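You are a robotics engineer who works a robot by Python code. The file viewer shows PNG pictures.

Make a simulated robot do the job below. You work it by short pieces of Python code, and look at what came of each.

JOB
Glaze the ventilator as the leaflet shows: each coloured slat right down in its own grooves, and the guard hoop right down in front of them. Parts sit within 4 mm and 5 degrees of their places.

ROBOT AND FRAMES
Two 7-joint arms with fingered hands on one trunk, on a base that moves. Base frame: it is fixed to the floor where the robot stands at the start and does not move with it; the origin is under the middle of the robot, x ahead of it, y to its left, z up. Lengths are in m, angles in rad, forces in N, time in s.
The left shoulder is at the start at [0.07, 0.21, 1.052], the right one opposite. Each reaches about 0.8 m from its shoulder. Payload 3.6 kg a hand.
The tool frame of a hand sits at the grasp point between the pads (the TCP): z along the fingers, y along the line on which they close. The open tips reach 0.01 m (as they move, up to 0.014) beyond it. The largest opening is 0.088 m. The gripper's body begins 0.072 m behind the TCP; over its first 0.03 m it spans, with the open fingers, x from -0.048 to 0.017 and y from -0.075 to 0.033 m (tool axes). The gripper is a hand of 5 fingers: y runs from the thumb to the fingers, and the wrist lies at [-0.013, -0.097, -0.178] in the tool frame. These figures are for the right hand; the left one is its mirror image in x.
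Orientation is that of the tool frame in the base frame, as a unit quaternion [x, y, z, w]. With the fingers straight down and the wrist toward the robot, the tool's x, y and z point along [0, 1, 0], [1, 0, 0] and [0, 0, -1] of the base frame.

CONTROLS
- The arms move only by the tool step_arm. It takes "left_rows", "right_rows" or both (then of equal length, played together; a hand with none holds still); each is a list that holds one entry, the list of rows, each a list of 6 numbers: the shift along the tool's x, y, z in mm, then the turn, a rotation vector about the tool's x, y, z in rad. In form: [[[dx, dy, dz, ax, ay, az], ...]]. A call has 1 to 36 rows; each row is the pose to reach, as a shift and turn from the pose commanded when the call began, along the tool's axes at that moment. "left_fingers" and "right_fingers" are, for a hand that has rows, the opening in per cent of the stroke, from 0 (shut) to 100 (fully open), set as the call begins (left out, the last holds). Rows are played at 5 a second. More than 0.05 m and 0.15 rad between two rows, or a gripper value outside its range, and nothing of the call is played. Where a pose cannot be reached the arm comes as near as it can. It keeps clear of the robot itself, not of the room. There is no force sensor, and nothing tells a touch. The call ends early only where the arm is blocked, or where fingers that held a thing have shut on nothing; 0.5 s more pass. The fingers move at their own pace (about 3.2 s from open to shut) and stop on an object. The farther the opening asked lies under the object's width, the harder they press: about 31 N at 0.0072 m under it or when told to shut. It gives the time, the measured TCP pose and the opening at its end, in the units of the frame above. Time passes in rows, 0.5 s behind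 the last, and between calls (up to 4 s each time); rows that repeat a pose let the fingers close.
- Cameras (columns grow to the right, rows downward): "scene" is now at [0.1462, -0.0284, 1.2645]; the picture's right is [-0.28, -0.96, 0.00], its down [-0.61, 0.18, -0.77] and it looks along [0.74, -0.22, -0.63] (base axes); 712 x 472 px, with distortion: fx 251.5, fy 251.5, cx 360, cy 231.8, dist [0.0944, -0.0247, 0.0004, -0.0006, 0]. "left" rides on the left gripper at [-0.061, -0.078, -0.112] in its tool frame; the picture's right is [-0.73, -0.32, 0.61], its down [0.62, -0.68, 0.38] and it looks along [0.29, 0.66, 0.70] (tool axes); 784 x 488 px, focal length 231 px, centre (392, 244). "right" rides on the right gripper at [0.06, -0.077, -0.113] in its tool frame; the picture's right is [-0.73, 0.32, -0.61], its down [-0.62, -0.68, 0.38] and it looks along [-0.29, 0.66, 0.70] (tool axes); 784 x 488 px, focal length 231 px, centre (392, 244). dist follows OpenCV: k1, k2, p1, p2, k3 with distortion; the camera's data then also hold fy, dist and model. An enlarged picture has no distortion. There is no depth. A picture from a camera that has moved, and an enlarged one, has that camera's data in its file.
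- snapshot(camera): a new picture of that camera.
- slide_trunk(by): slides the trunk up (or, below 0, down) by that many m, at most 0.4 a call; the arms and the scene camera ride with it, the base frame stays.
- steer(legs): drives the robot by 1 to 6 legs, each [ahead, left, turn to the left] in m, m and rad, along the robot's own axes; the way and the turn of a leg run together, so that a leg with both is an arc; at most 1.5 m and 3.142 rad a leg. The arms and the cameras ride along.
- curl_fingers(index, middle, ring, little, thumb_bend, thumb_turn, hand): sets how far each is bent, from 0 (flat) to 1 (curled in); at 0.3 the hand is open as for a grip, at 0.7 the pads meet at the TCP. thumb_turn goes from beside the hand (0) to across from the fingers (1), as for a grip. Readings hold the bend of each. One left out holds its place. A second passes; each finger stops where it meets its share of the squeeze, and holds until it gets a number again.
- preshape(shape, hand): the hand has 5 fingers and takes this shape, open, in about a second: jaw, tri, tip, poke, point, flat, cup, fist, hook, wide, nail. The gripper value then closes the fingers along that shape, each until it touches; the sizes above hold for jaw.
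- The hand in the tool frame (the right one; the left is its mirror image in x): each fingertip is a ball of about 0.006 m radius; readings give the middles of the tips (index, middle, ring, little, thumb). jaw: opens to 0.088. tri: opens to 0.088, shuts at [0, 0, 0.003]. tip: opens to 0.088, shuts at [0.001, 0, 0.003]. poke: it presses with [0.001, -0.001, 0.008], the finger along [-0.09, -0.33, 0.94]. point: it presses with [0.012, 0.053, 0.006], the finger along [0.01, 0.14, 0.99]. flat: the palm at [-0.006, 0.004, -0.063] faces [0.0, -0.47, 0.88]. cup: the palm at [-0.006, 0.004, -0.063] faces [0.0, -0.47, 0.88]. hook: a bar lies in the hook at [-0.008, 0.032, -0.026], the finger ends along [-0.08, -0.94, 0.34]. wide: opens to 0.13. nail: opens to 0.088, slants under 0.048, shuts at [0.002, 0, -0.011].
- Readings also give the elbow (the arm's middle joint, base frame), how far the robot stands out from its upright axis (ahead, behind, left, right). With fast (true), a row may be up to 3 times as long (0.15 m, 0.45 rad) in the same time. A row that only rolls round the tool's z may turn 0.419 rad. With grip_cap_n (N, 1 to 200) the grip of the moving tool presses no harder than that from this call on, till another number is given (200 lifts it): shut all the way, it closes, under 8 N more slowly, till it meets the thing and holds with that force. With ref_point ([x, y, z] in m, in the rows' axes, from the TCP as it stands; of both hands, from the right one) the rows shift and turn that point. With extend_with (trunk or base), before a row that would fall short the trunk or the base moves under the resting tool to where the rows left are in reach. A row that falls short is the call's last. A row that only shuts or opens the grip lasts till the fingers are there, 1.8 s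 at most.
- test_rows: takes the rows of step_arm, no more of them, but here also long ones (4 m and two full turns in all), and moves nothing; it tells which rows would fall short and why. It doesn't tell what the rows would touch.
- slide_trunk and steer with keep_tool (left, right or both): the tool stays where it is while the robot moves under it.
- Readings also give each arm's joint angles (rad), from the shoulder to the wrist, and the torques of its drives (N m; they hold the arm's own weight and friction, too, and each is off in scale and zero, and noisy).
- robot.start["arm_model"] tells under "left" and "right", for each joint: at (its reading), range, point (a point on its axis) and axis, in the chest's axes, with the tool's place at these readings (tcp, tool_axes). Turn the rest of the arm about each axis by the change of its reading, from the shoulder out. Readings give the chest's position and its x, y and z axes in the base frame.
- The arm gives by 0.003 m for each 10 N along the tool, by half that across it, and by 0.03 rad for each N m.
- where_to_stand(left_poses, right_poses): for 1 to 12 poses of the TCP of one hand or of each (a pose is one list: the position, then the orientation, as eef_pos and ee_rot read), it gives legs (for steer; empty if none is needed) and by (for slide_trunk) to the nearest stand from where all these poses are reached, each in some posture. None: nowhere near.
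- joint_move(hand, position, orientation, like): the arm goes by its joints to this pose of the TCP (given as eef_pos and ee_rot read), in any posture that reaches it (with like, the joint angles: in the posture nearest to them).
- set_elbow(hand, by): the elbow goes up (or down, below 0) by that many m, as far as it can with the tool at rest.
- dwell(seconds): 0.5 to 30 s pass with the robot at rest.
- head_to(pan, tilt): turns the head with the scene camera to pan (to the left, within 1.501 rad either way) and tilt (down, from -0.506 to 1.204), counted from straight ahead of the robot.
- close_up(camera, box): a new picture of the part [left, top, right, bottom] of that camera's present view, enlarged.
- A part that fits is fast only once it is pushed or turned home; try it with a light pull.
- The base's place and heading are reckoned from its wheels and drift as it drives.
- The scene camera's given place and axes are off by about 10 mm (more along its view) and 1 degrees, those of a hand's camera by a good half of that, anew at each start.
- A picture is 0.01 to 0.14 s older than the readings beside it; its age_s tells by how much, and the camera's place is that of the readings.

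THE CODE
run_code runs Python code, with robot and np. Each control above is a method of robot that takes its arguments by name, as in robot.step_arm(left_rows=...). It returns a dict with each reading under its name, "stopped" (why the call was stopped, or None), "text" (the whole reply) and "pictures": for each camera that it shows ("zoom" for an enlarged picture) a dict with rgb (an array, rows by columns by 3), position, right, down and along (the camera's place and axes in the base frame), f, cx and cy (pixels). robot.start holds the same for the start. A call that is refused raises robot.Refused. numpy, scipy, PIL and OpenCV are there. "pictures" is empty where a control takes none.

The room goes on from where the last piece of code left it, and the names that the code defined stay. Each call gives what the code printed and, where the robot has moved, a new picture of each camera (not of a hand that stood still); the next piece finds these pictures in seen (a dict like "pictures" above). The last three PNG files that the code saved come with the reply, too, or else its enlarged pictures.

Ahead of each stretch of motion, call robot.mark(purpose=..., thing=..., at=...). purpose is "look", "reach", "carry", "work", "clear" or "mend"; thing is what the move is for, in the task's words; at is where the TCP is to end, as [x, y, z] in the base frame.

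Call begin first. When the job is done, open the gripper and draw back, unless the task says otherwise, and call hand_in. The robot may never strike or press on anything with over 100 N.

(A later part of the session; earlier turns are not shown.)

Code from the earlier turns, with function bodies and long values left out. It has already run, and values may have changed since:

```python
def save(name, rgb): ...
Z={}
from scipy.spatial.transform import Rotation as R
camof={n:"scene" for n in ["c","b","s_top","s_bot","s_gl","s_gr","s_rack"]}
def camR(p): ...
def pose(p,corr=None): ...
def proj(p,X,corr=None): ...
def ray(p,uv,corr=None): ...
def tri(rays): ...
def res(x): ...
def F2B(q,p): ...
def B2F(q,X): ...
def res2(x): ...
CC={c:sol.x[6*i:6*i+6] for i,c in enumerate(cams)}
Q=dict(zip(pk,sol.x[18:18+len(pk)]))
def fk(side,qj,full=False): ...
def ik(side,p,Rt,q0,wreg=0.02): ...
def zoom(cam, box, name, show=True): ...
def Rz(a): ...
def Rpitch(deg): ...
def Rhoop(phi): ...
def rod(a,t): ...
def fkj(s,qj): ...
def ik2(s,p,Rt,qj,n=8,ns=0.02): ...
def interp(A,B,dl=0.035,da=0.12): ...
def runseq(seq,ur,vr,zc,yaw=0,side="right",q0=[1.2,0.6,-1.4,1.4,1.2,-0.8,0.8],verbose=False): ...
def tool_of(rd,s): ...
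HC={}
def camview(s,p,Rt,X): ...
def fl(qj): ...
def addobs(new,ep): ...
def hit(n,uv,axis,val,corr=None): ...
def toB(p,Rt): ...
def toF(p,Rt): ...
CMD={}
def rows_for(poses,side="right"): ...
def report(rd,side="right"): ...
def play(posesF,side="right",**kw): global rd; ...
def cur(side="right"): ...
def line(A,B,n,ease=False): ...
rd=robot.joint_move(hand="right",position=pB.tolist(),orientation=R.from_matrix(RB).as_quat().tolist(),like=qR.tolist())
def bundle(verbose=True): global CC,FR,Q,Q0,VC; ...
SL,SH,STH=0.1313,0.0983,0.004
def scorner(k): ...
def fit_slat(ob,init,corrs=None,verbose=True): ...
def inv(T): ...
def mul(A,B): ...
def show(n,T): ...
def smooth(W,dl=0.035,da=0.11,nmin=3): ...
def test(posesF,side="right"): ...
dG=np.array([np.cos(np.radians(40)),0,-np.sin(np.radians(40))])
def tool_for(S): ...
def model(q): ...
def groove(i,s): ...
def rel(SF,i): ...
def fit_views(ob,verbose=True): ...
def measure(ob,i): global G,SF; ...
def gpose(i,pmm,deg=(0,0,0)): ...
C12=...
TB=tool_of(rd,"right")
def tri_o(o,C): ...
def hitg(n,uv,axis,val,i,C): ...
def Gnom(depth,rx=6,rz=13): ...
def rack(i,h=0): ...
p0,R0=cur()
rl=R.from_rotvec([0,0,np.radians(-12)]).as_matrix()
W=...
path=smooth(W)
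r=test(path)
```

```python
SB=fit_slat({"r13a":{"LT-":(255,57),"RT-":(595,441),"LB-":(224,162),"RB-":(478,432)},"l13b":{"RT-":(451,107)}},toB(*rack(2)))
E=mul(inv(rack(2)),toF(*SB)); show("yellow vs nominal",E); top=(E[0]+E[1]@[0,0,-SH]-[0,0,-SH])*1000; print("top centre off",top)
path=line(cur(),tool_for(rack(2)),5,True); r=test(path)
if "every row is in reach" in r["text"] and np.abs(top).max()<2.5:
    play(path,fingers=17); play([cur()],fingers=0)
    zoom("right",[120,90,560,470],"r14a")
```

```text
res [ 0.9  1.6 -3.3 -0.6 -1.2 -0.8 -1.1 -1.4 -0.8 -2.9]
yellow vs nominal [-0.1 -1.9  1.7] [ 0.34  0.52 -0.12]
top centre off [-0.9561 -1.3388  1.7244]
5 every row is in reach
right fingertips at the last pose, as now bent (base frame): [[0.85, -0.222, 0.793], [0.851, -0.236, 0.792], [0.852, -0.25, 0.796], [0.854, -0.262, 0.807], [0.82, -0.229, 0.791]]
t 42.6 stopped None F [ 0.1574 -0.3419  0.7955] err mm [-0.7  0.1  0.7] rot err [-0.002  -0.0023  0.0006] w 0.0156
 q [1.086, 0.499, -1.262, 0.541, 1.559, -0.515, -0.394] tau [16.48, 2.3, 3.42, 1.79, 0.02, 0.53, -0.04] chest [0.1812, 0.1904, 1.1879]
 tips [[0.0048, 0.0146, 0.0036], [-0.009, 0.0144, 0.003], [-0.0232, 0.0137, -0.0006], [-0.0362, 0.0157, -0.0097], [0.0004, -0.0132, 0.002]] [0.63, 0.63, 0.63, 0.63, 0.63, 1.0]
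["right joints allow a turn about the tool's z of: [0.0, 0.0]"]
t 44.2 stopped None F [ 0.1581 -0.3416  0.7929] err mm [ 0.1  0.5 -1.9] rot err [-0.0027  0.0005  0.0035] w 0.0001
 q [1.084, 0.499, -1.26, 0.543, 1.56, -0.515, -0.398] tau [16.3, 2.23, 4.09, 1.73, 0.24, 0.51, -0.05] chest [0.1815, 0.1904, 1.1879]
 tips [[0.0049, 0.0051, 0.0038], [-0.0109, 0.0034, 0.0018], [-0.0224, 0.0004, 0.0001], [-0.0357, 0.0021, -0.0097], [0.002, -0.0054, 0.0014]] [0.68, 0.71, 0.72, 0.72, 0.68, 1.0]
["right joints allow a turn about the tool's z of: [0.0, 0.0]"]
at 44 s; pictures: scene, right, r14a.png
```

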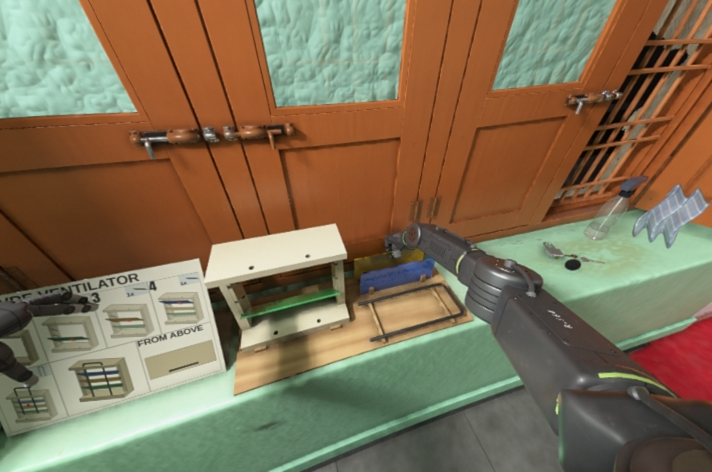

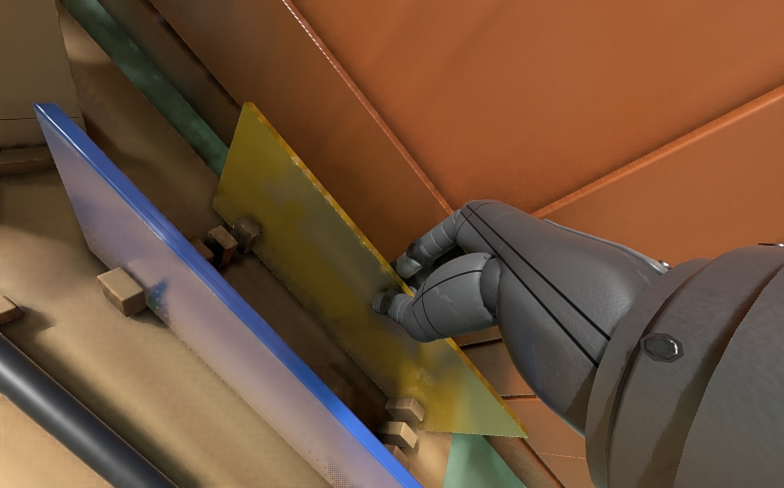

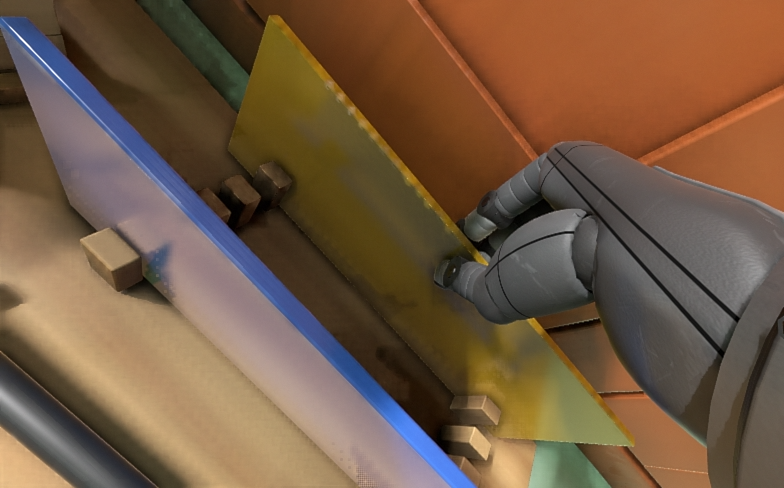

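```python
def tf(S,rx,depth=0.015,rz=13): return mul(S,inv(Gnom(depth,rx,rz)))
robot.mark(purpose="carry",thing="yellow slat",at=F2B(Q,tf(groove(1,0.073),12)[0]).tolist())
W=[cur(),tf(rack(2,0.02),6),tf(rack(2,0.05),6),tf((np.array([0.14,-0.34,0.825]),Rpitch(86)),6),tf((np.array([0.075,-0.338,0.865]),Rpitch(66)),9),tf((np.array([0.015,-0.285,0.885]),Rpitch(45)),12),tf((np.array([0.012,-0.09,0.89]),Rpitch(40)),12),tf(groove(1,-0.022),12)]
path=smooth(W,0.03,0.09); r=test(path)
if "every row is in reach" in r["text"]:
    play(path); G=Gnom(0.015,12)
    zoom("right",[130,60,600,487],"r15a"); zoom("scene",[212,258,362,345],"s15a"); zoom("left",[470,180,575,275],"l15l")
```

```text
25 every row is in reach
right fingertips at the last pose, as now bent (base frame): [[0.702, 0.141, 0.931], [0.699, 0.126, 0.933], [0.696, 0.114, 0.934], [0.687, 0.102, 0.942], [0.695, 0.137, 0.923]]
t 49.8 stopped None F [-0.0322  0.0013  0.9311] err mm [-0.6  3.   1.3] rot err [-0.0009  0.0043  0.0016] w 0.0001
 q [0.335, 0.295, -1.075, 1.862, -1.178, -0.958, 1.262] tau [10.16, -2.62, 3.84, 6.69, -1.18, 0.25, -0.01] chest [0.1809, 0.1921, 1.189]
 tips [[0.0053, 0.0059, 0.004], [-0.0109, 0.0034, 0.0018], [-0.0237, -0.0013, 0.0003], [-0.0357, 0.0021, -0.0097], [0.0011, -0.0075, 0.0023]] [0.68, 0.71, 0.72, 0.72, 0.69, 1.0]
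["right joints allow a turn about the tool's z of: [1.047, -3.84]"]
at 50 s; pictures: scene, right, r15a.png, s15a.png, l15l.png
```

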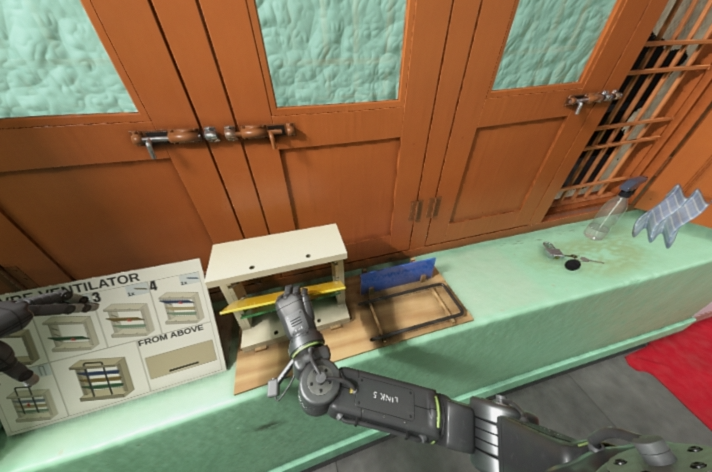

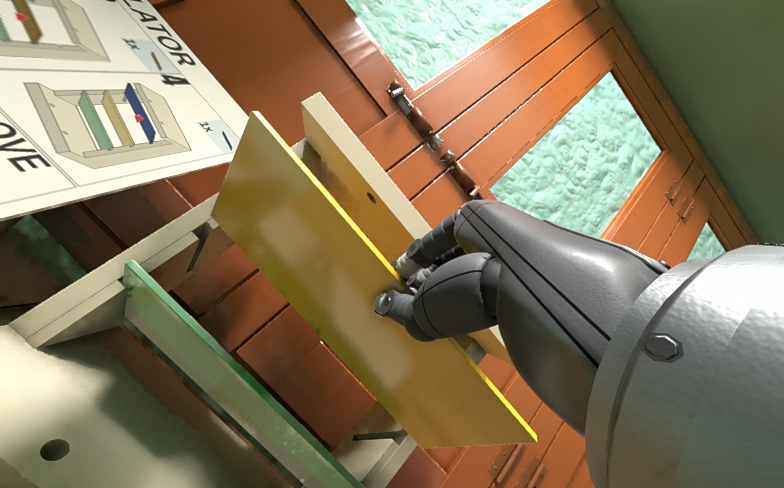

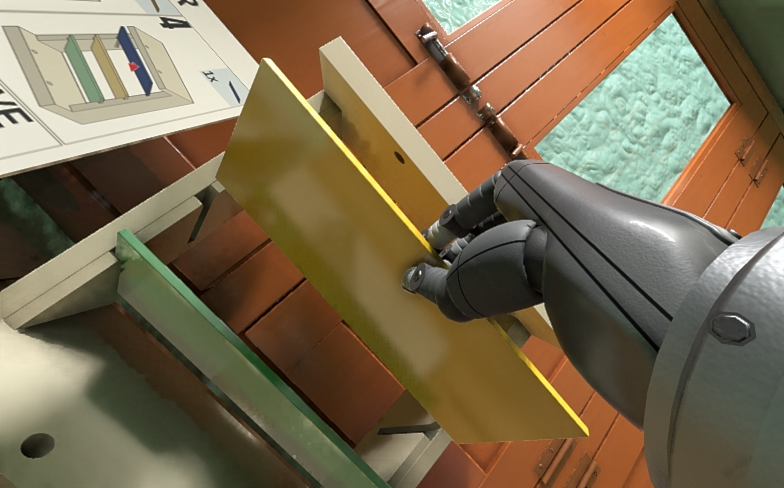

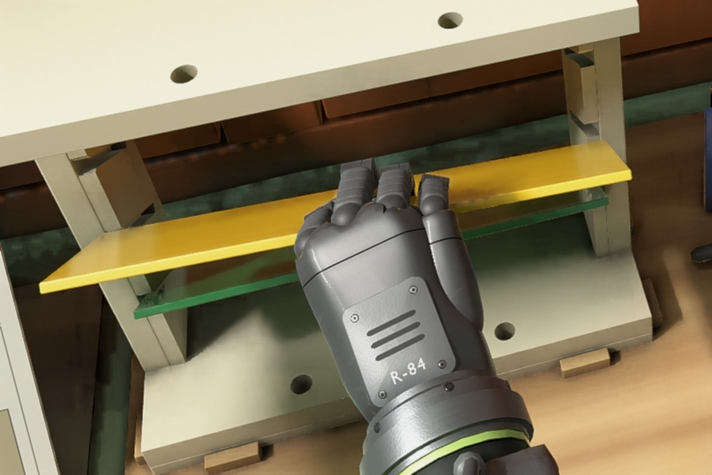

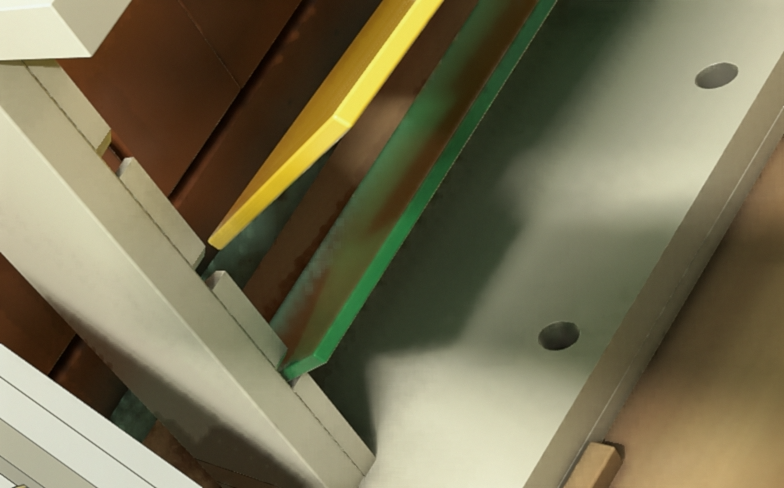

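```python
def measure(ob,i):
    global G,SF
    C=fit_views(ob); n=[n for n in ob if camof[n]=="right"][0]; TB=mul(pose(Z[n]),inv(HC["right"])); show("tool now vs cmd",mul(inv(CMD["right"]),TB))
    TV=mul(pose(Z[n],C["right"]-CC["right"]),inv(HC["right"])); show("tool (by sight) vs cmd",mul(inv(CMD["right"]),TV))
    so={n:{k:uv for k,uv in o.items() if len(k)==3 and k[1] in "TB" and k[2] in "+-0"} for n,o in ob.items()}
    SB=fit_slat(so,mul(TB,G),C); G=mul(inv(TV),SB); show("slat in tool",G); SF=toF(*SB); rel(SF,i)
measure({"r15a":{"LT-":(262,59),"RT-":(584,437),"LB-":(215,176),"RB-":(455,443),"BHL":(37,445.5),"LPi":(15,329),"LMl1":(202,205),"LMlg1":(193,195),"LE-1":(188,241),"RE-1":(378,433),"TFL":(339,37),"TFLb":(318,48)},
"s15a":{"LT+":(39,284),"LT-":(42,294),"LB+":(105,232),"RT+":(631,170),"RT-":(632,179),"RB+":(605,140),"BHL":(301,384),"BHR":(505,331),"THL":(184,74.5),"THR":(450,20.5),"LPi":(187,362),"RPi":(596,257),"TFRb":(639,32)},
"l15l":{"LB+":(208,241),"LB-":(220,249),"LT+":(334,118),"LT-":(350,127),"BHL":(558.5,336),"BHR":(716.5,76),"LPi":(375,457),"LMl1":(224,270),"LMu1":(205,247),"LMl2":(134,157),"LMu2":(111,129),"TFLb":(92,56)}},1)
```

```text
scene [ 0.0002 -0.0001 -0.0001 -0.0005  0.0002  0.001 ] max res 1.0
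right [-0.0003 -0.0004  0.0002  0.0005 -0.0002  0.0003] max res 2.0
left [-0.0006 -0.0002 -0.0006  0.0005  0.0018 -0.0018] max res 1.1
tool now vs cmd [-0.4  0.2 -2.1] [ 0.19 -0.02  0.14]
tool (by sight) vs cmd [ 0.1  0.5 -1.9] [0.17 0.01 0.13]
res [-0.7 -0.4  1.   0.3 -0.3 -0.2  0.6 -0.2  2.2 -0.4  0.5 -1.3 -2.1  1.4 -0.1  0.3  0.1 -0.4  0.1 -0.1  0.   0.4 -0.7 -0.3  0.2 -0.1 -0.2  0.4]
slat in tool [  2.9 -18.7  84.1] [12.05 -1.41 14.92]
slat in groove frame [ -0.9  -0.4 -23.3] [ 0.08 -1.2   2.18]
corners [('LB0', [130.3, 4.6, -20.5]), ('RB0', [-132.1, -5.3, -26.0]), ('LT0', [132.3, 4.8, -118.8]), ('RT0', [-130.0, -5.2, -124.3])]
at 50 s; pictures: none, as the robot has not moved
```

```python
play(line(cur(),tool_for(gpose(1,(0,0.6,-7.5))),4,True))
zoom("right",[130,60,600,487],"r16a"); zoom("scene",[212,258,362,345],"s16a"); zoom("left",[470,180,575,275],"l16l")
```

```text
t 51.5 stopped None F [-0.0205 -0.0027  0.921 ] err mm [-0.1 -0.3 -0.6] rot err [-0.0008  0.0037  0.0021] w 0.0001
 q [0.36, 0.316, -1.07, 1.82, -1.171, -0.895, 1.306] tau [10.55, -2.35, 4.12, 6.55, -1.09, 0.15, -0.02] chest [0.1809, 0.192, 1.189]
 tips [[0.0049, 0.0048, 0.004], [-0.0109, 0.0034, 0.0018], [-0.0221, 0.0007, 0.0], [-0.0357, 0.0021, -0.0097], [0.0006, -0.0067, 0.0016]] [0.68, 0.71, 0.72, 0.72, 0.69, 1.0]
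["right joints allow a turn about the tool's z of: [1.047, -3.316]"]
at 51 s; pictures: scene, right, r16a.png, s16a.png, l16l.png
```

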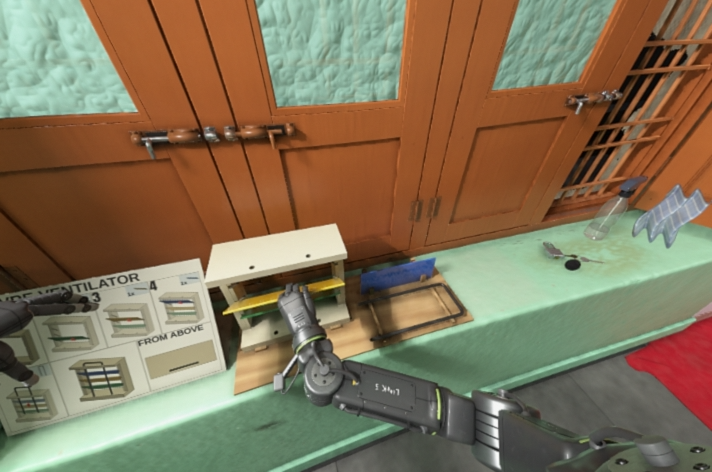

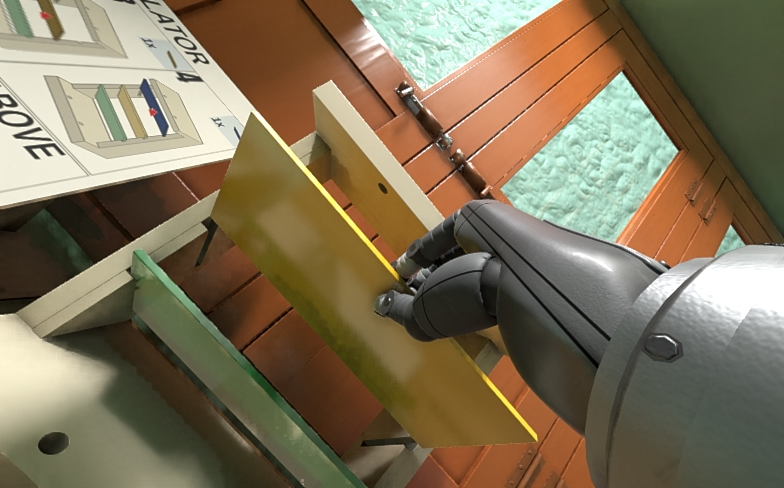

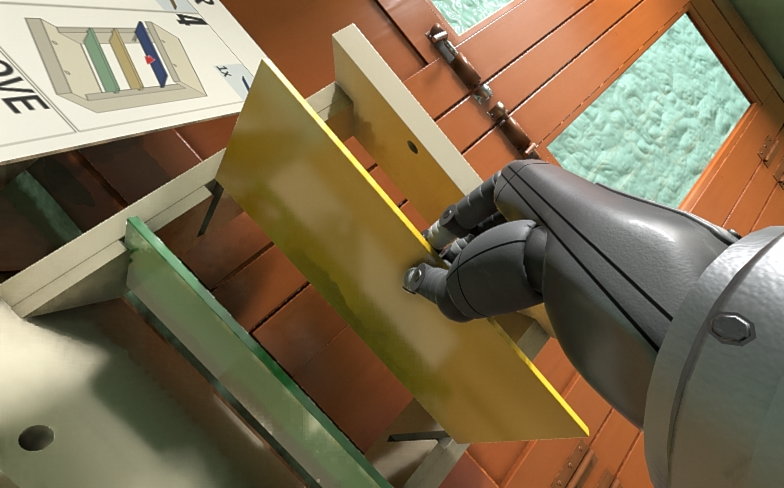

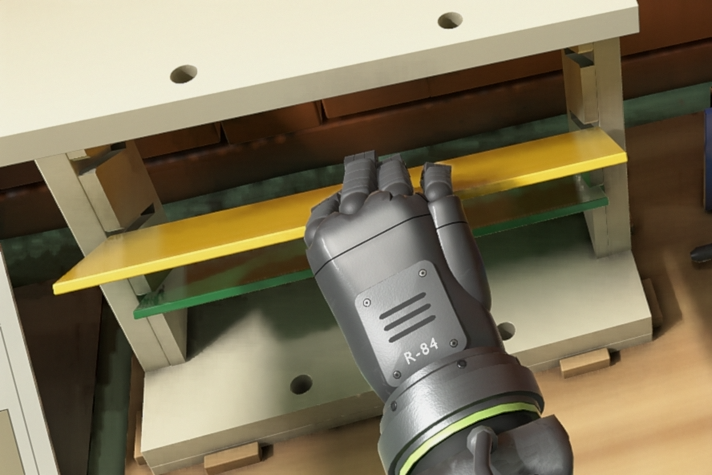

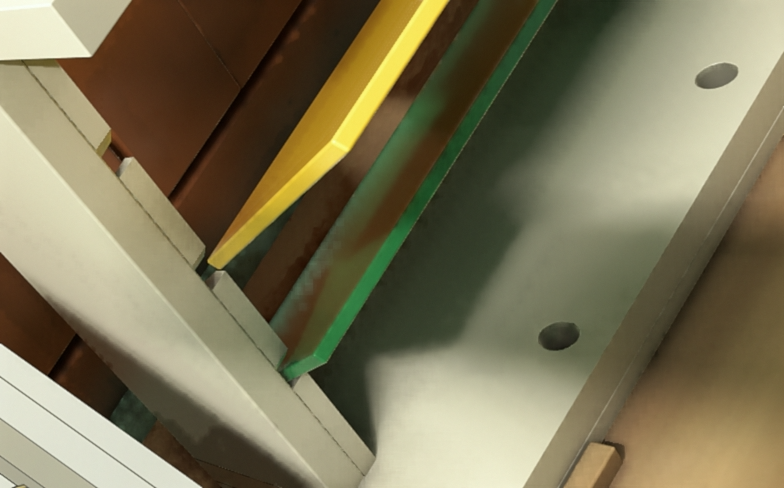

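```python
zoom("right",[160,180,260,270],"r16l"); zoom("right",[350,400,460,480],"r16r")
```

```text
at 51 s; pictures: r16l.png, r16r.png
```

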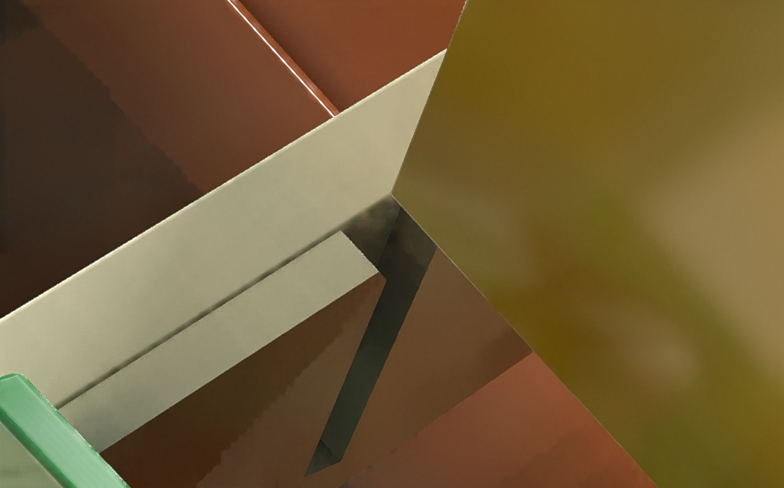

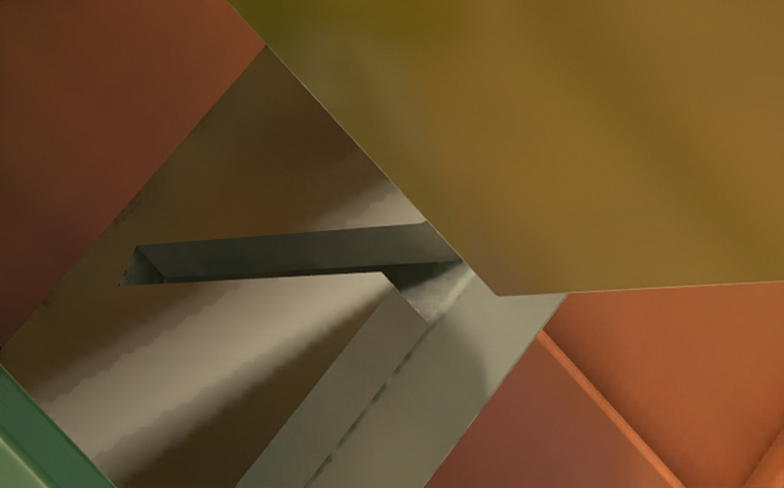

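```python
measure({"r16a":{"LT-":(261,60),"RT-":(585,437),"BHL":(36,438.5),"LPi":(23,319),"TFL":(353,23),"TFLb":(331,36)},
"r16l":{"LB-":(391,192),"LMl1":(378,271),"LMlg1":(341,230),"LE-1":(304,477),"LE+1":(340,462)},
"r16r":{"RB-":(499,296),"RMl1":(395,288),"RMlg1":(427,323),"RE-1":(118,286),"RE+1":(136,247)},
"s16a":{"LT+":(52,285),"LT-":(56,295),"LB+":(106,239),"RT+":(626,153),"RT-":(627,162),"RB+":(600,126),"BHL":(301,384),"THL":(184,74.5),"THR":(450,20.5),"LPi":(187,362),"RPi":(596,257),"TFRb":(639,32)},
"l16l":{"LB+":(207,262),"LB-":(219,270),"LT+":(332,141),"LT-":(348,150),"BHL":(558.5,336),"BHR":(716.5,76),"LPi":(375,457),"LMl1":(224,270),"LMu1":(205,247),"LMl2":(134,157),"LMu2":(111,129),"TFLb":(92,56)}},1)
```

```text
scene [ 0.0002 -0.0001 -0.0001 -0.0006  0.0002  0.001 ] max res 0.9
right [-0.0004 -0.0008 -0.001   0.0024  0.0002 -0.0013] max res 2.6
left [-0.0007 -0.0003 -0.0006  0.0005  0.0018 -0.0017] max res 1.1
tool now vs cmd [-1.2  0.  -0.2] [0.15 0.08 0.23]
tool (by sight) vs cmd [ 0.1  0.1 -1. ] [0.07 0.07 0.1 ]
res [ 0.6 -0.5  2.7  0.   0.4 -1.7 -1.2 -0.1  2.  -0.  -0.3 -1.2  3.7 -1.8  0.2 -0.5  0.7 -1.5 -0.9  0.8  1.9 -0.4  1.2 -1.6 -0.   2.1 -0.6  1.9]
slat in tool [  2.2 -19.2  83.4] [12.44 -1.7  14.83]
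slat in groove frame [-0.8 -0.1 -9.1] [ 0.43 -0.28  0.03]
corners [('LB0', [130.5, -0.0, -8.5]), ('RB0', [-132.1, -0.2, -9.7]), ('LT0', [131.0, 0.7, -106.7]), ('RT0', [-131.6, 0.6, -108.0])]
at 51 s; pictures: none, as the robot has not moved
```

```python
play([tool_for(gpose(1,(0,0.6,s))) for s in (-6.5,-4.5,-2.5,0,3.5,8)])
zoom("right",[130,60,600,487],"r17a"); zoom("scene",[212,258,362,345],"s17a"); zoom("left",[470,180,575,275],"l17l")
```

```text
t 53.2 stopped None F [-0.0073 -0.0012  0.91  ] err mm [ 0.9  0.8 -1.2] rot err [-0.0008  0.0019 -0.004 ] w 0.0001
 q [0.374, 0.298, -1.065, 1.745, -1.215, -0.867, 1.377] tau [10.23, -2.72, 4.13, 6.7, -1.04, -0.03, -0.06] chest [0.181, 0.1921, 1.189]
 tips [[0.0049, 0.0048, 0.004], [-0.0109, 0.0034, 0.0018], [-0.0221, 0.0007, 0.0], [-0.0357, 0.0021, -0.0097], [0.0006, -0.0067, 0.0016]] [0.68, 0.71, 0.72, 0.72, 0.69, 1.0]
["right joints allow a turn about the tool's z of: [1.047, -3.491]"]
at 53 s; pictures: scene, right, r17a.png, s17a.png, l17l.png
```

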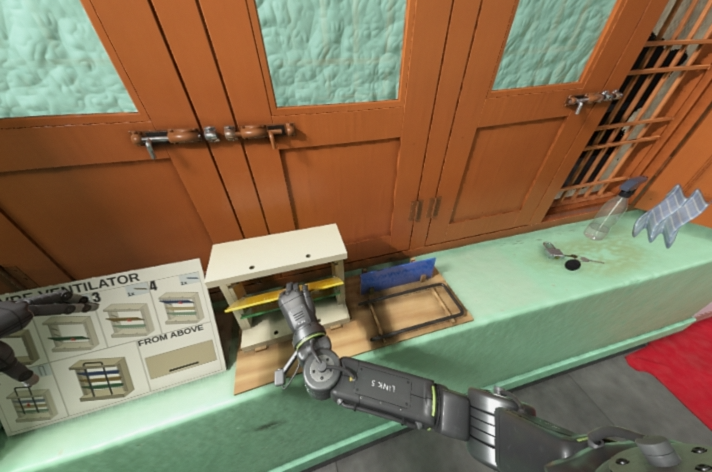

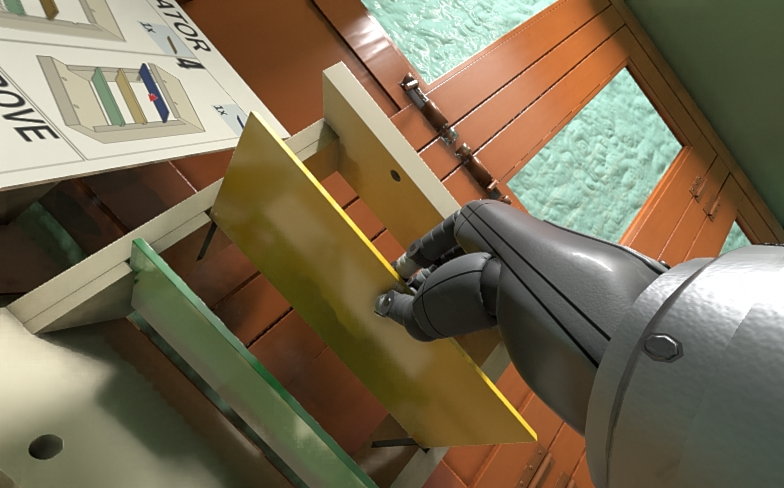

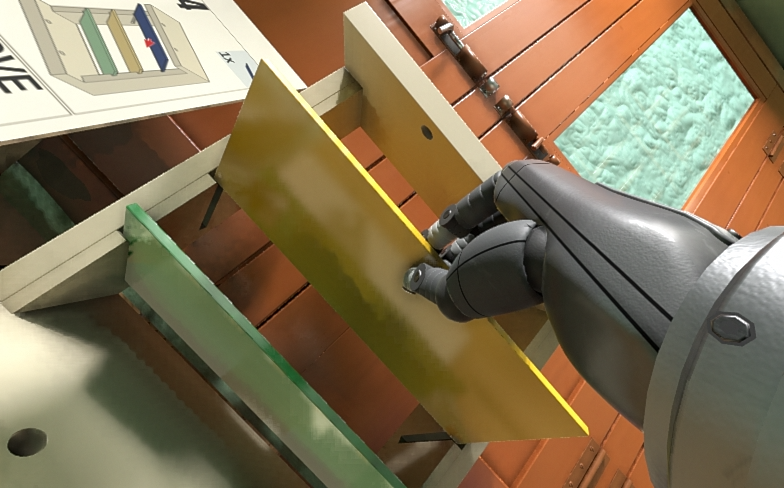

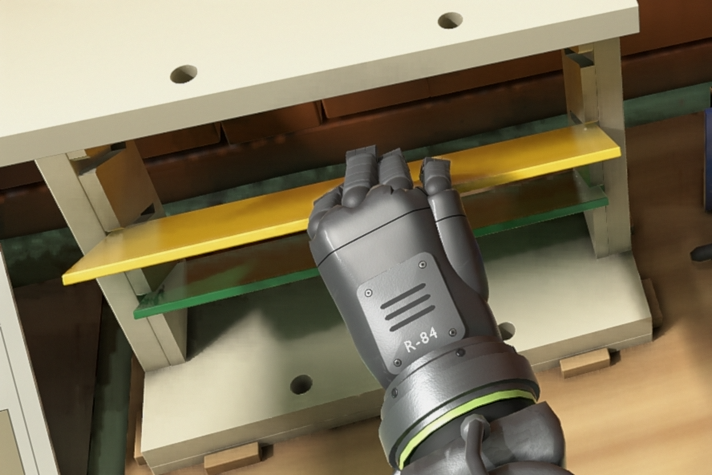

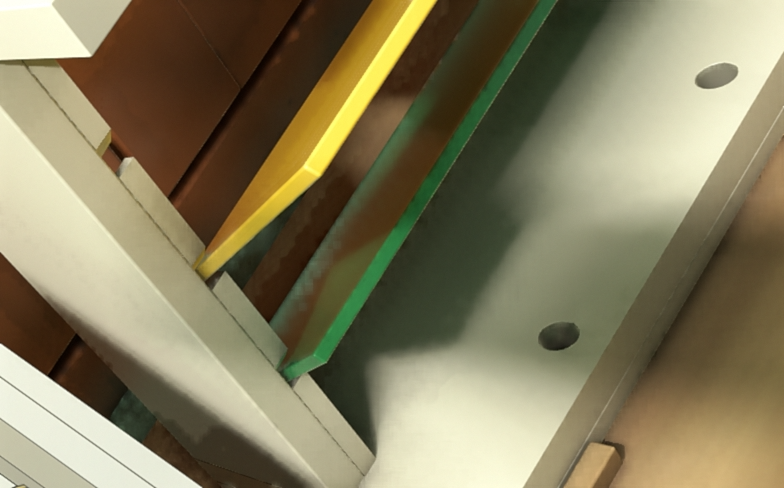

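```python
play([tool_for(gpose(1,(0,0.5,s))) for s in (12,18,26,35,45,55,63,69,72,73.5)])
zoom("right",[60,30,600,487],"r18a"); zoom("scene",[212,258,362,345],"s18a"); zoom("left",[470,80,620,275],"l18l")
```

```text
t 55.5 stopped None F [ 0.041  -0.0017  0.8695] err mm [-0.9  0.3  0.5] rot err [ 0.0007  0.0009 -0.0031] w 0.0001
 q [0.456, 0.223, -1.065, 1.436, -1.358, -0.792, 1.637] tau [12.36, -3.52, 4.04, 6.23, -1.02, -0.31, -0.02] chest [0.1813, 0.1921, 1.189]
 tips [[0.0049, 0.0048, 0.004], [-0.0112, 0.0025, 0.0028], [-0.0235, 0.0001, 0.0006], [-0.0357, 0.0021, -0.0097], [0.0006, -0.0067, 0.0016]] [0.68, 0.71, 0.72, 0.72, 0.69, 1.0]
["right joints allow a turn about the tool's z of: [0.873, -2.094]"]
at 56 s; pictures: scene, right, r18a.png, s18a.png, l18l.png
```

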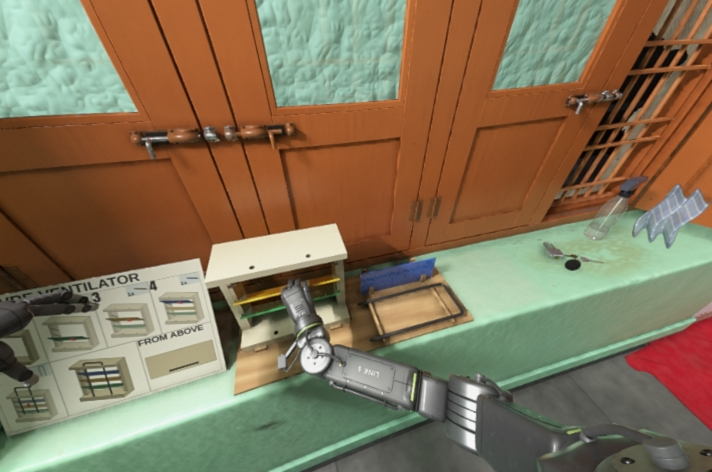

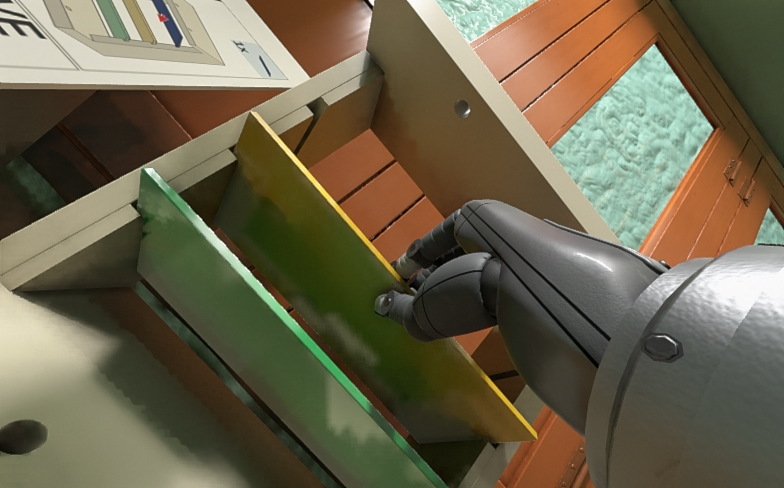

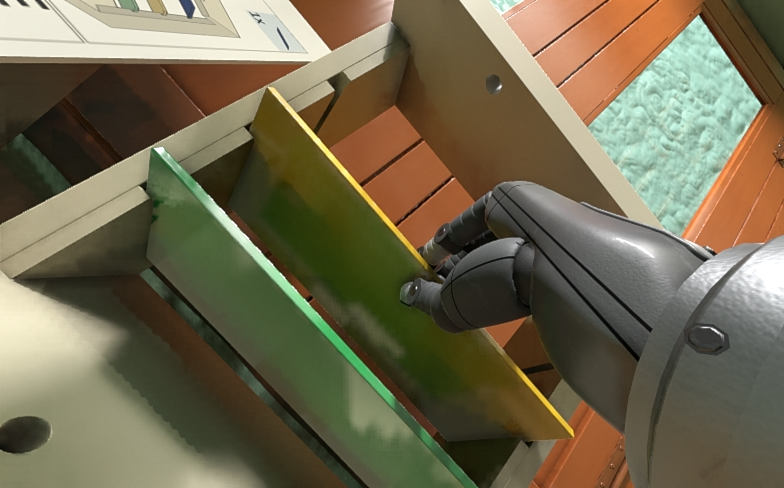

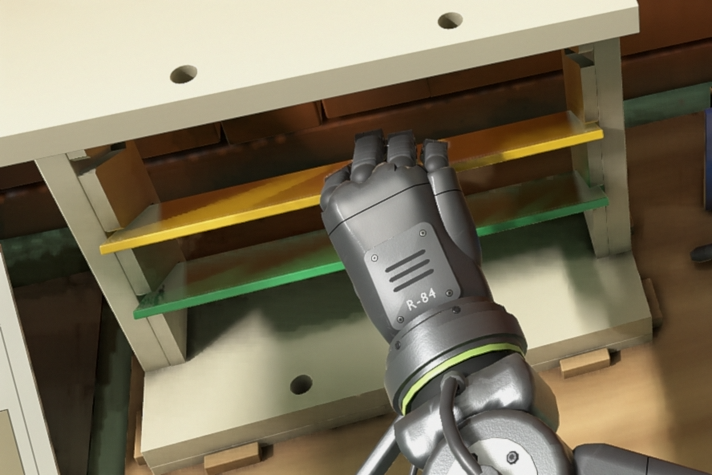

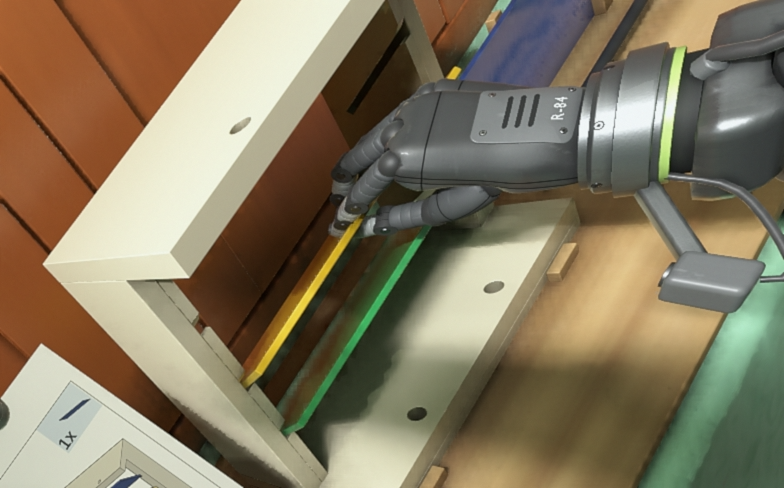

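```python
def seat_pts(n,i,C=None):
    S=toB(*groove(i,0.0729)); return {k:proj(Z[n],S[0]+S[1]@scorner(k),(C or CC)[camof[n]]).round(0).tolist() for k in ("LT+","LT-","RT+","RT-")}
C=fit_views({"s18a":{"BHL":(301,384),"THL":(184,74.5),"THR":(450,20.5),"LPi":(187,362),"RPi":(596,257)},"l18l":{"BHL":(417,414),"BHR":(494,287),"THL":(240,125),"TFL":(170,252),"TFLb":(189,276)},"r18a":{"BHL":(24,435),"LPi":(13,280),"LMl1":(253,138),"LMl0":(149,197)}},False)
for k,o in {"LT-":{"s18a":(102,255),"l18l":(261,378),"r18a":(267,87)},"RT-":{"s18a":(603,138),"l18l":(462,70),"r18a":(570,438)}}.items():
    X,e=tri_o(o,C); g=mul(inv(groove(1,0)),(B2F(Q,X),np.eye(3)))[0]*1000; print(k,g.round(1),np.round(e,4)); assert g[2]>-28
p0,R0=cur()
robot.mark(purpose="clear",thing="yellow slat",at=F2B(Q,p0-0.035*dG).tolist())
play([cur()],fingers=18)
G=Gnom(0.013,6,14)
robot.mark(purpose="reach",thing="blue slat",at=F2B(Q,tool_for(rack(0))[0]).tolist())
W=[cur(),(p0-0.03*dG,R0),(np.array([-0.03,-0.06,0.90]),Rpitch(33)@rl),(np.array([-0.025,-0.24,0.90]),Rpitch(52)@rl),(np.array([0.05,-0.335,0.875]),Rpitch(77)@rl),tool_for(rack(0,0.034))]
path=smooth(W); r=test(path)
if "every row is in reach" in r["text"]:
    play(path)
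    zoom("right",[120,110,540,470],"r19a"); zoom("left",[555,25,640,120],"l19b")
```

```text
LT- [131.7  -3.1 -25.3] [0.0006 0.0015 0.0013]
RT- [-131.2   -2.   -25. ] [0.0003 0.0008 0.001 ]
t 56.8 stopped None F [ 0.0407 -0.0016  0.8698] err mm [-1.2  0.4  0.8] rot err [ 0.0017 -0.0053 -0.0025] w 0.0157
 q [0.456, 0.223, -1.066, 1.435, -1.361, -0.792, 1.639] tau [10.09, -2.25, 3.47, 5.18, -0.54, -0.19, -0.01] chest [0.1807, 0.1922, 1.189]
 tips [[0.005, 0.0138, 0.0044], [-0.0097, 0.014, 0.0029], [-0.0248, 0.014, -0.0003], [-0.0363, 0.0156, -0.0098], [0.0006, -0.0158, 0.0026]] [0.62, 0.63, 0.63, 0.63, 0.62, 1.0]
["right joints allow a turn about the tool's z of: [0.873, -2.094]"]
16 every row is in reach
right fingertips at the last pose, as now bent (base frame): [[0.781, -0.212, 0.828], [0.783, -0.227, 0.829], [0.784, -0.241, 0.832], [0.786, -0.252, 0.843], [0.752, -0.22, 0.826]]
t 60.6 stopped None F [ 0.0894 -0.3428  0.8309] err mm [-0.8 -0.8  0.1] rot err [0.0003 0.001  0.0003] w 0.0157
 q [0.963, 0.866, -1.197, 1.246, 1.107, -0.606, 0.175] tau [12.93, 3.26, 5.79, 2.01, -0.11, 0.62, -0.07] chest [0.1803, 0.191, 1.1883]
 tips [[0.005, 0.0138, 0.0044], [-0.0102, 0.0132, 0.0025], [-0.0231, 0.0143, 0.0002], [-0.0363, 0.0156, -0.0098], [0.0002, -0.0147, 0.0026]] [0.62, 0.63, 0.63, 0.62, 0.63, 1.0]
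["right joints allow a turn about the tool's z of: [2.094, 0.0]"]
at 61 s; pictures: scene, right, r19a.png, l19b.png
```

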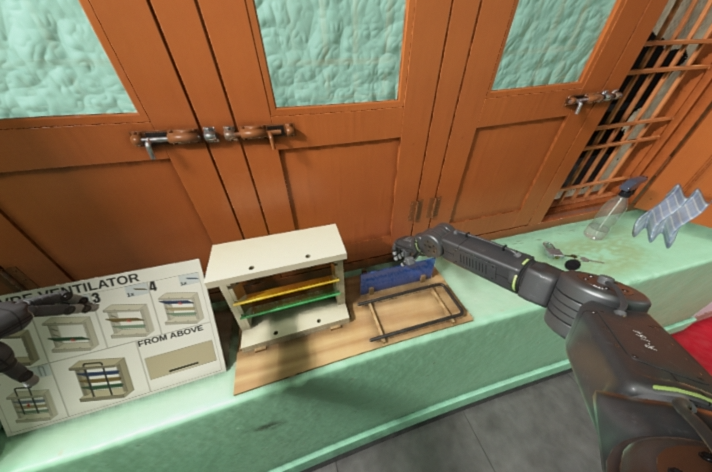

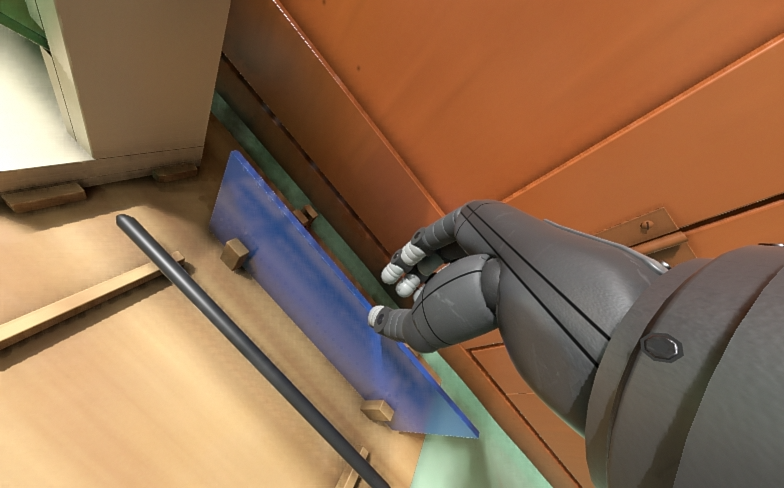

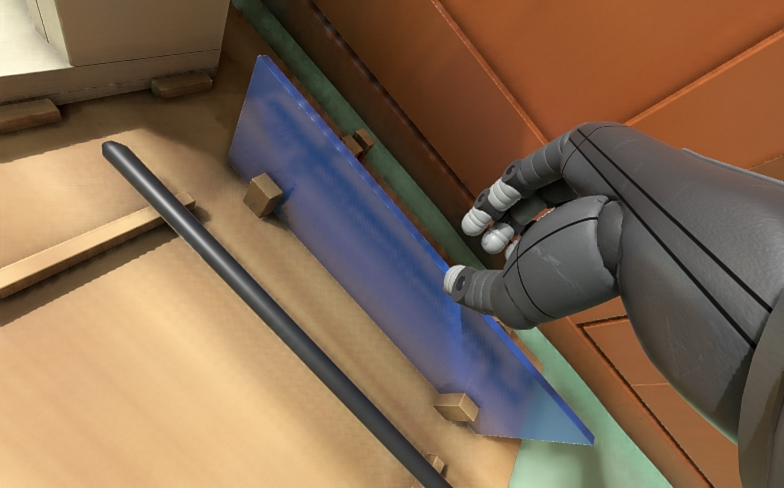

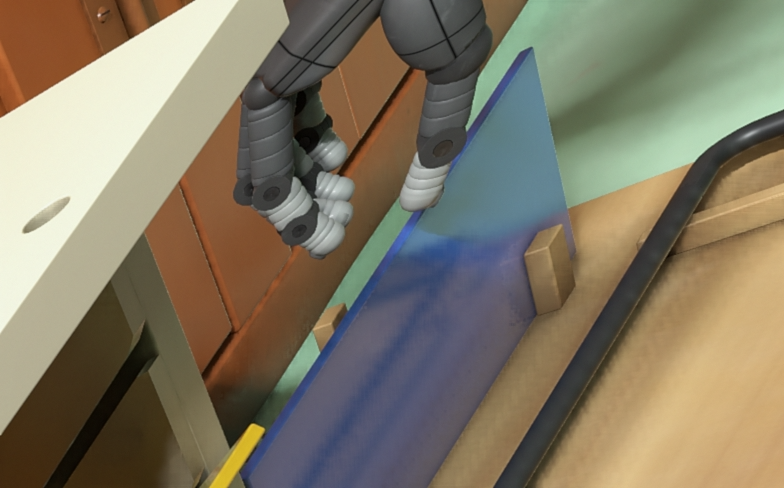

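```python
SB=fit_slat({"r19a":{"LT-":(258,56),"RT-":(591,445),"LB-":(227,165),"RB-":(478,434)},"l19b":{"RT-":(533,49)}},toB(*rack(0)))
E=mul(inv(rack(0)),toF(*SB)); top=(E[0]+E[1]@[0,0,-SH]-[0,0,-SH])*1000; print("top centre off",top)
assert np.abs(top).max()<2.5
play(line(cur(),tool_for(rack(0)),5,True)); play([cur()],fingers=0)
zoom("right",[120,90,560,470],"r20a"); zoom("left",[565,55,625,125],"l20b")
```

```text
res [ 0.1  3.7 -0.9 -0.7 -0.8 -3.7 -2.4 -0.3 -1.2 -2.7]
top centre off [-0.3221 -0.3238  0.4829]
t 62.1 stopped None F [ 0.0902 -0.3426  0.7965] err mm [ 0.  -0.5 -0.3] rot err [ 0.0009 -0.0018 -0.0025] w 0.0157
 q [0.918, 0.813, -1.201, 1.152, 1.115, -0.534, 0.126] tau [13.0, 3.74, 5.38, 2.06, -0.14, 0.54, -0.01] chest [0.1804, 0.191, 1.1883]
 tips [[0.005, 0.0138, 0.0044], [-0.0102, 0.0132, 0.0025], [-0.0231, 0.0143, 0.0002], [-0.0363, 0.0156, -0.0098], [0.0002, -0.0147, 0.0026]] [0.62, 0.63, 0.63, 0.62, 0.63, 1.0]
["right joints allow a turn about the tool's z of: [1.92, 0.0]"]
t 64.5 stopped None F [ 0.0897 -0.3415  0.797 ] err mm [-0.5  0.6  0.2] rot err [ 0.002  -0.0002 -0.001 ] w 0.0
 q [0.918, 0.812, -1.201, 1.15, 1.117, -0.534, 0.124] tau [14.12, 2.88, 5.84, 2.37, 0.16, 0.68, -0.05] chest [0.1804, 0.1907, 1.1883]
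 tips [[0.0045, 0.0058, 0.005], [-0.0103, 0.0033, 0.0019], [-0.0237, 0.0001, 0.0003], [-0.0359, 0.0005, -0.0096], [0.0018, -0.0063, 0.0021]] [0.68, 0.71, 0.72, 0.72, 0.69, 1.0]
["right joints allow a turn about the tool's z of: [1.92, 0.0]"]
at 64 s; pictures: scene, right, r20a.png, l20b.png
```

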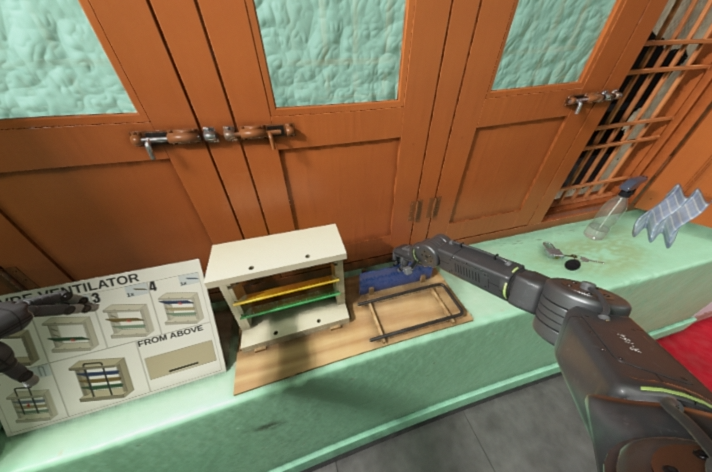

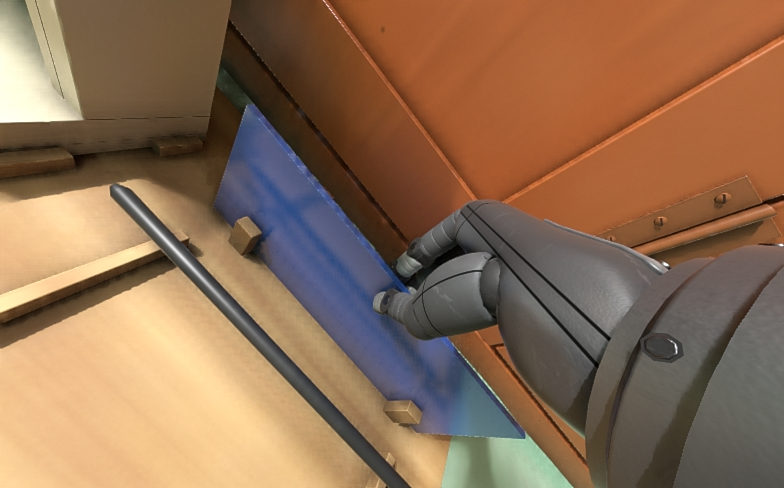

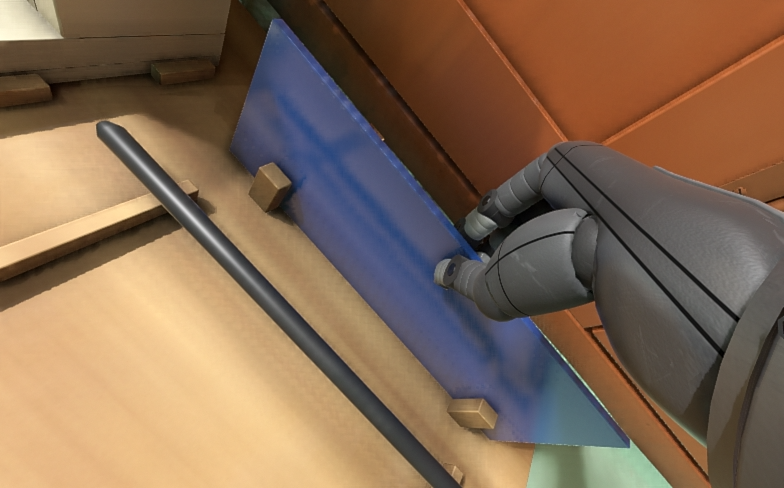

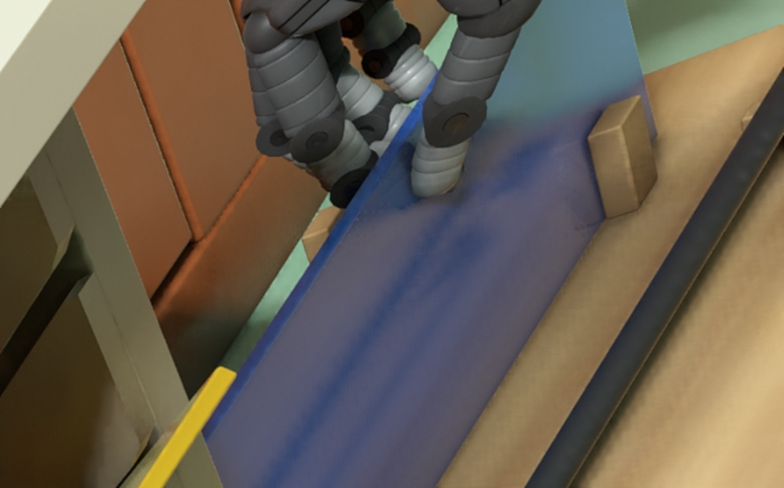

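```python
HS=np.array([(0.005,0.005,0.004,0.0075),(-0.010,0.003,0.003,0.0075),(-0.023,0.001,0.0,0.0075),(-0.010,0.016,-0.006,0.0075),(-0.025,0.012,-0.010,0.0075),(-0.011,0.029,-0.025,0.008),(-0.0075,0.030,-0.067,0.009),(-0.028,0.022,-0.028,0.008),(-0.026,0.027,-0.07,0.009),(-0.042,0.014,-0.04,0.008),(-0.0105,0.0225,-0.0155,0.008),(-0.01,0.029,-0.035,0.008),(-0.009,0.0295,-0.046,0.008),(-0.008,0.03,-0.057,0.008)])
def headclear(T):
    X=T[0]+HS[:,:3]@T[1].T; du=np.maximum(0,-X[:,0]); dz=np.maximum(0,np.maximum(Q["zt"]-Q["tt"]-X[:,2],X[:,2]-Q["zt"])); return round(float((np.hypot(du,dz)-HS[:,3]).min()*1000),1)
plan=[(-8,0,-8,14),(0,0,-8,14),(8,0,-8,14),(14,0.5,-8,16),(20,1,-7,21),(27,1,-5,29),(35,1,-3.5,36),(44,1,-2.6,39),(54,1,-2,39),(64,1,-1.6,39),(73,1,-1.2,39)]
ins=[tf(gpose(2,(0,y,s),(t,0,0)),th,0.013,14) for s,y,t,th in plan]; print([headclear(T) for T in ins])
print("no pivot",[headclear(tf(gpose(2,(0,y,s),(t,0,0)),14,0.013,14)) for s,y,t,th in plan])
tb=lambda S,rx: tf(S,rx,0.013,14.5)
W=[cur(),tf(rack(0,0.02),6,0.013,14),tf(rack(0,0.05),6,0.013,14),tb((np.array([0.07,-0.34,0.81]),Rpitch(78)),7),tb((np.array([0.012,-0.30,0.89]),Rpitch(46)),12),tb((np.array([0.006,-0.2,0.925]),Rpitch(35)),13),tb((np.array([0.012,-0.07,0.936]),Rpitch(32)),14),tb(gpose(2,(0,0,-22),(-8,0,0)),14)]
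path=smooth(W,0.03,0.09); print(len(path))
# slat against the head along the way
for T in path:
    S=mul(T,Gnom(0.013,12,14.5)); X=np.array([S[0]+S[1]@[SL,0,-h] for h in np.linspace(0,SH,8)])
    d=np.sqrt(np.maximum(0,-X[:,0])**2+np.maximum(0,-Q["W"]-X[:,1])**2+np.maximum(0,0.981-X[:,2])**2).min(); d2=np.sqrt(np.maximum(0,0.03-X[:,0])**2+np.maximum(0,-Q["W"]-X[:,1])**2+np.maximum(0,X[:,2]-0.88)**2).min(); print(round(d,3),round(d2,3),end=" | ")
r=test(path+ins[2::2])
```

```text
[18.4, 14.8, 10.1, 7.0, 4.6, 3.9, 3.1, 4.7, 4.8, 10.4, 15.6]
no pivot [18.4, 14.8, 10.1, 6.3, 2.7, -2.7, -4.6, -8.0, -7.8, -6.8, -6.5]
24
0.176 0.061 | 0.158 0.061 | 0.133 0.061 | 0.114 0.061 | 0.1 0.061 | 0.091 0.061 | 0.082 0.059 | 0.074 0.055 | 0.066 0.05 | 0.062 0.043 | 0.062 0.037 | 0.061 0.031 | 0.056 0.028 | 0.051 0.035 | 0.047 0.045 | 0.042 0.052 | 0.038 0.055 | 0.035 0.058 | 0.032 0.06 | 0.031 0.061 | 0.03 0.061 | 0.026 0.058 | 0.025 0.056 | 0.023 0.055 | 29 every row is in reach
right fingertips at the last pose, as now bent (base frame): [[0.77, 0.132, 0.931], [0.766, 0.116, 0.932], [0.764, 0.104, 0.931], [0.753, 0.092, 0.935], [0.767, 0.127, 0.92]]
at 64 s; pictures: scene
```

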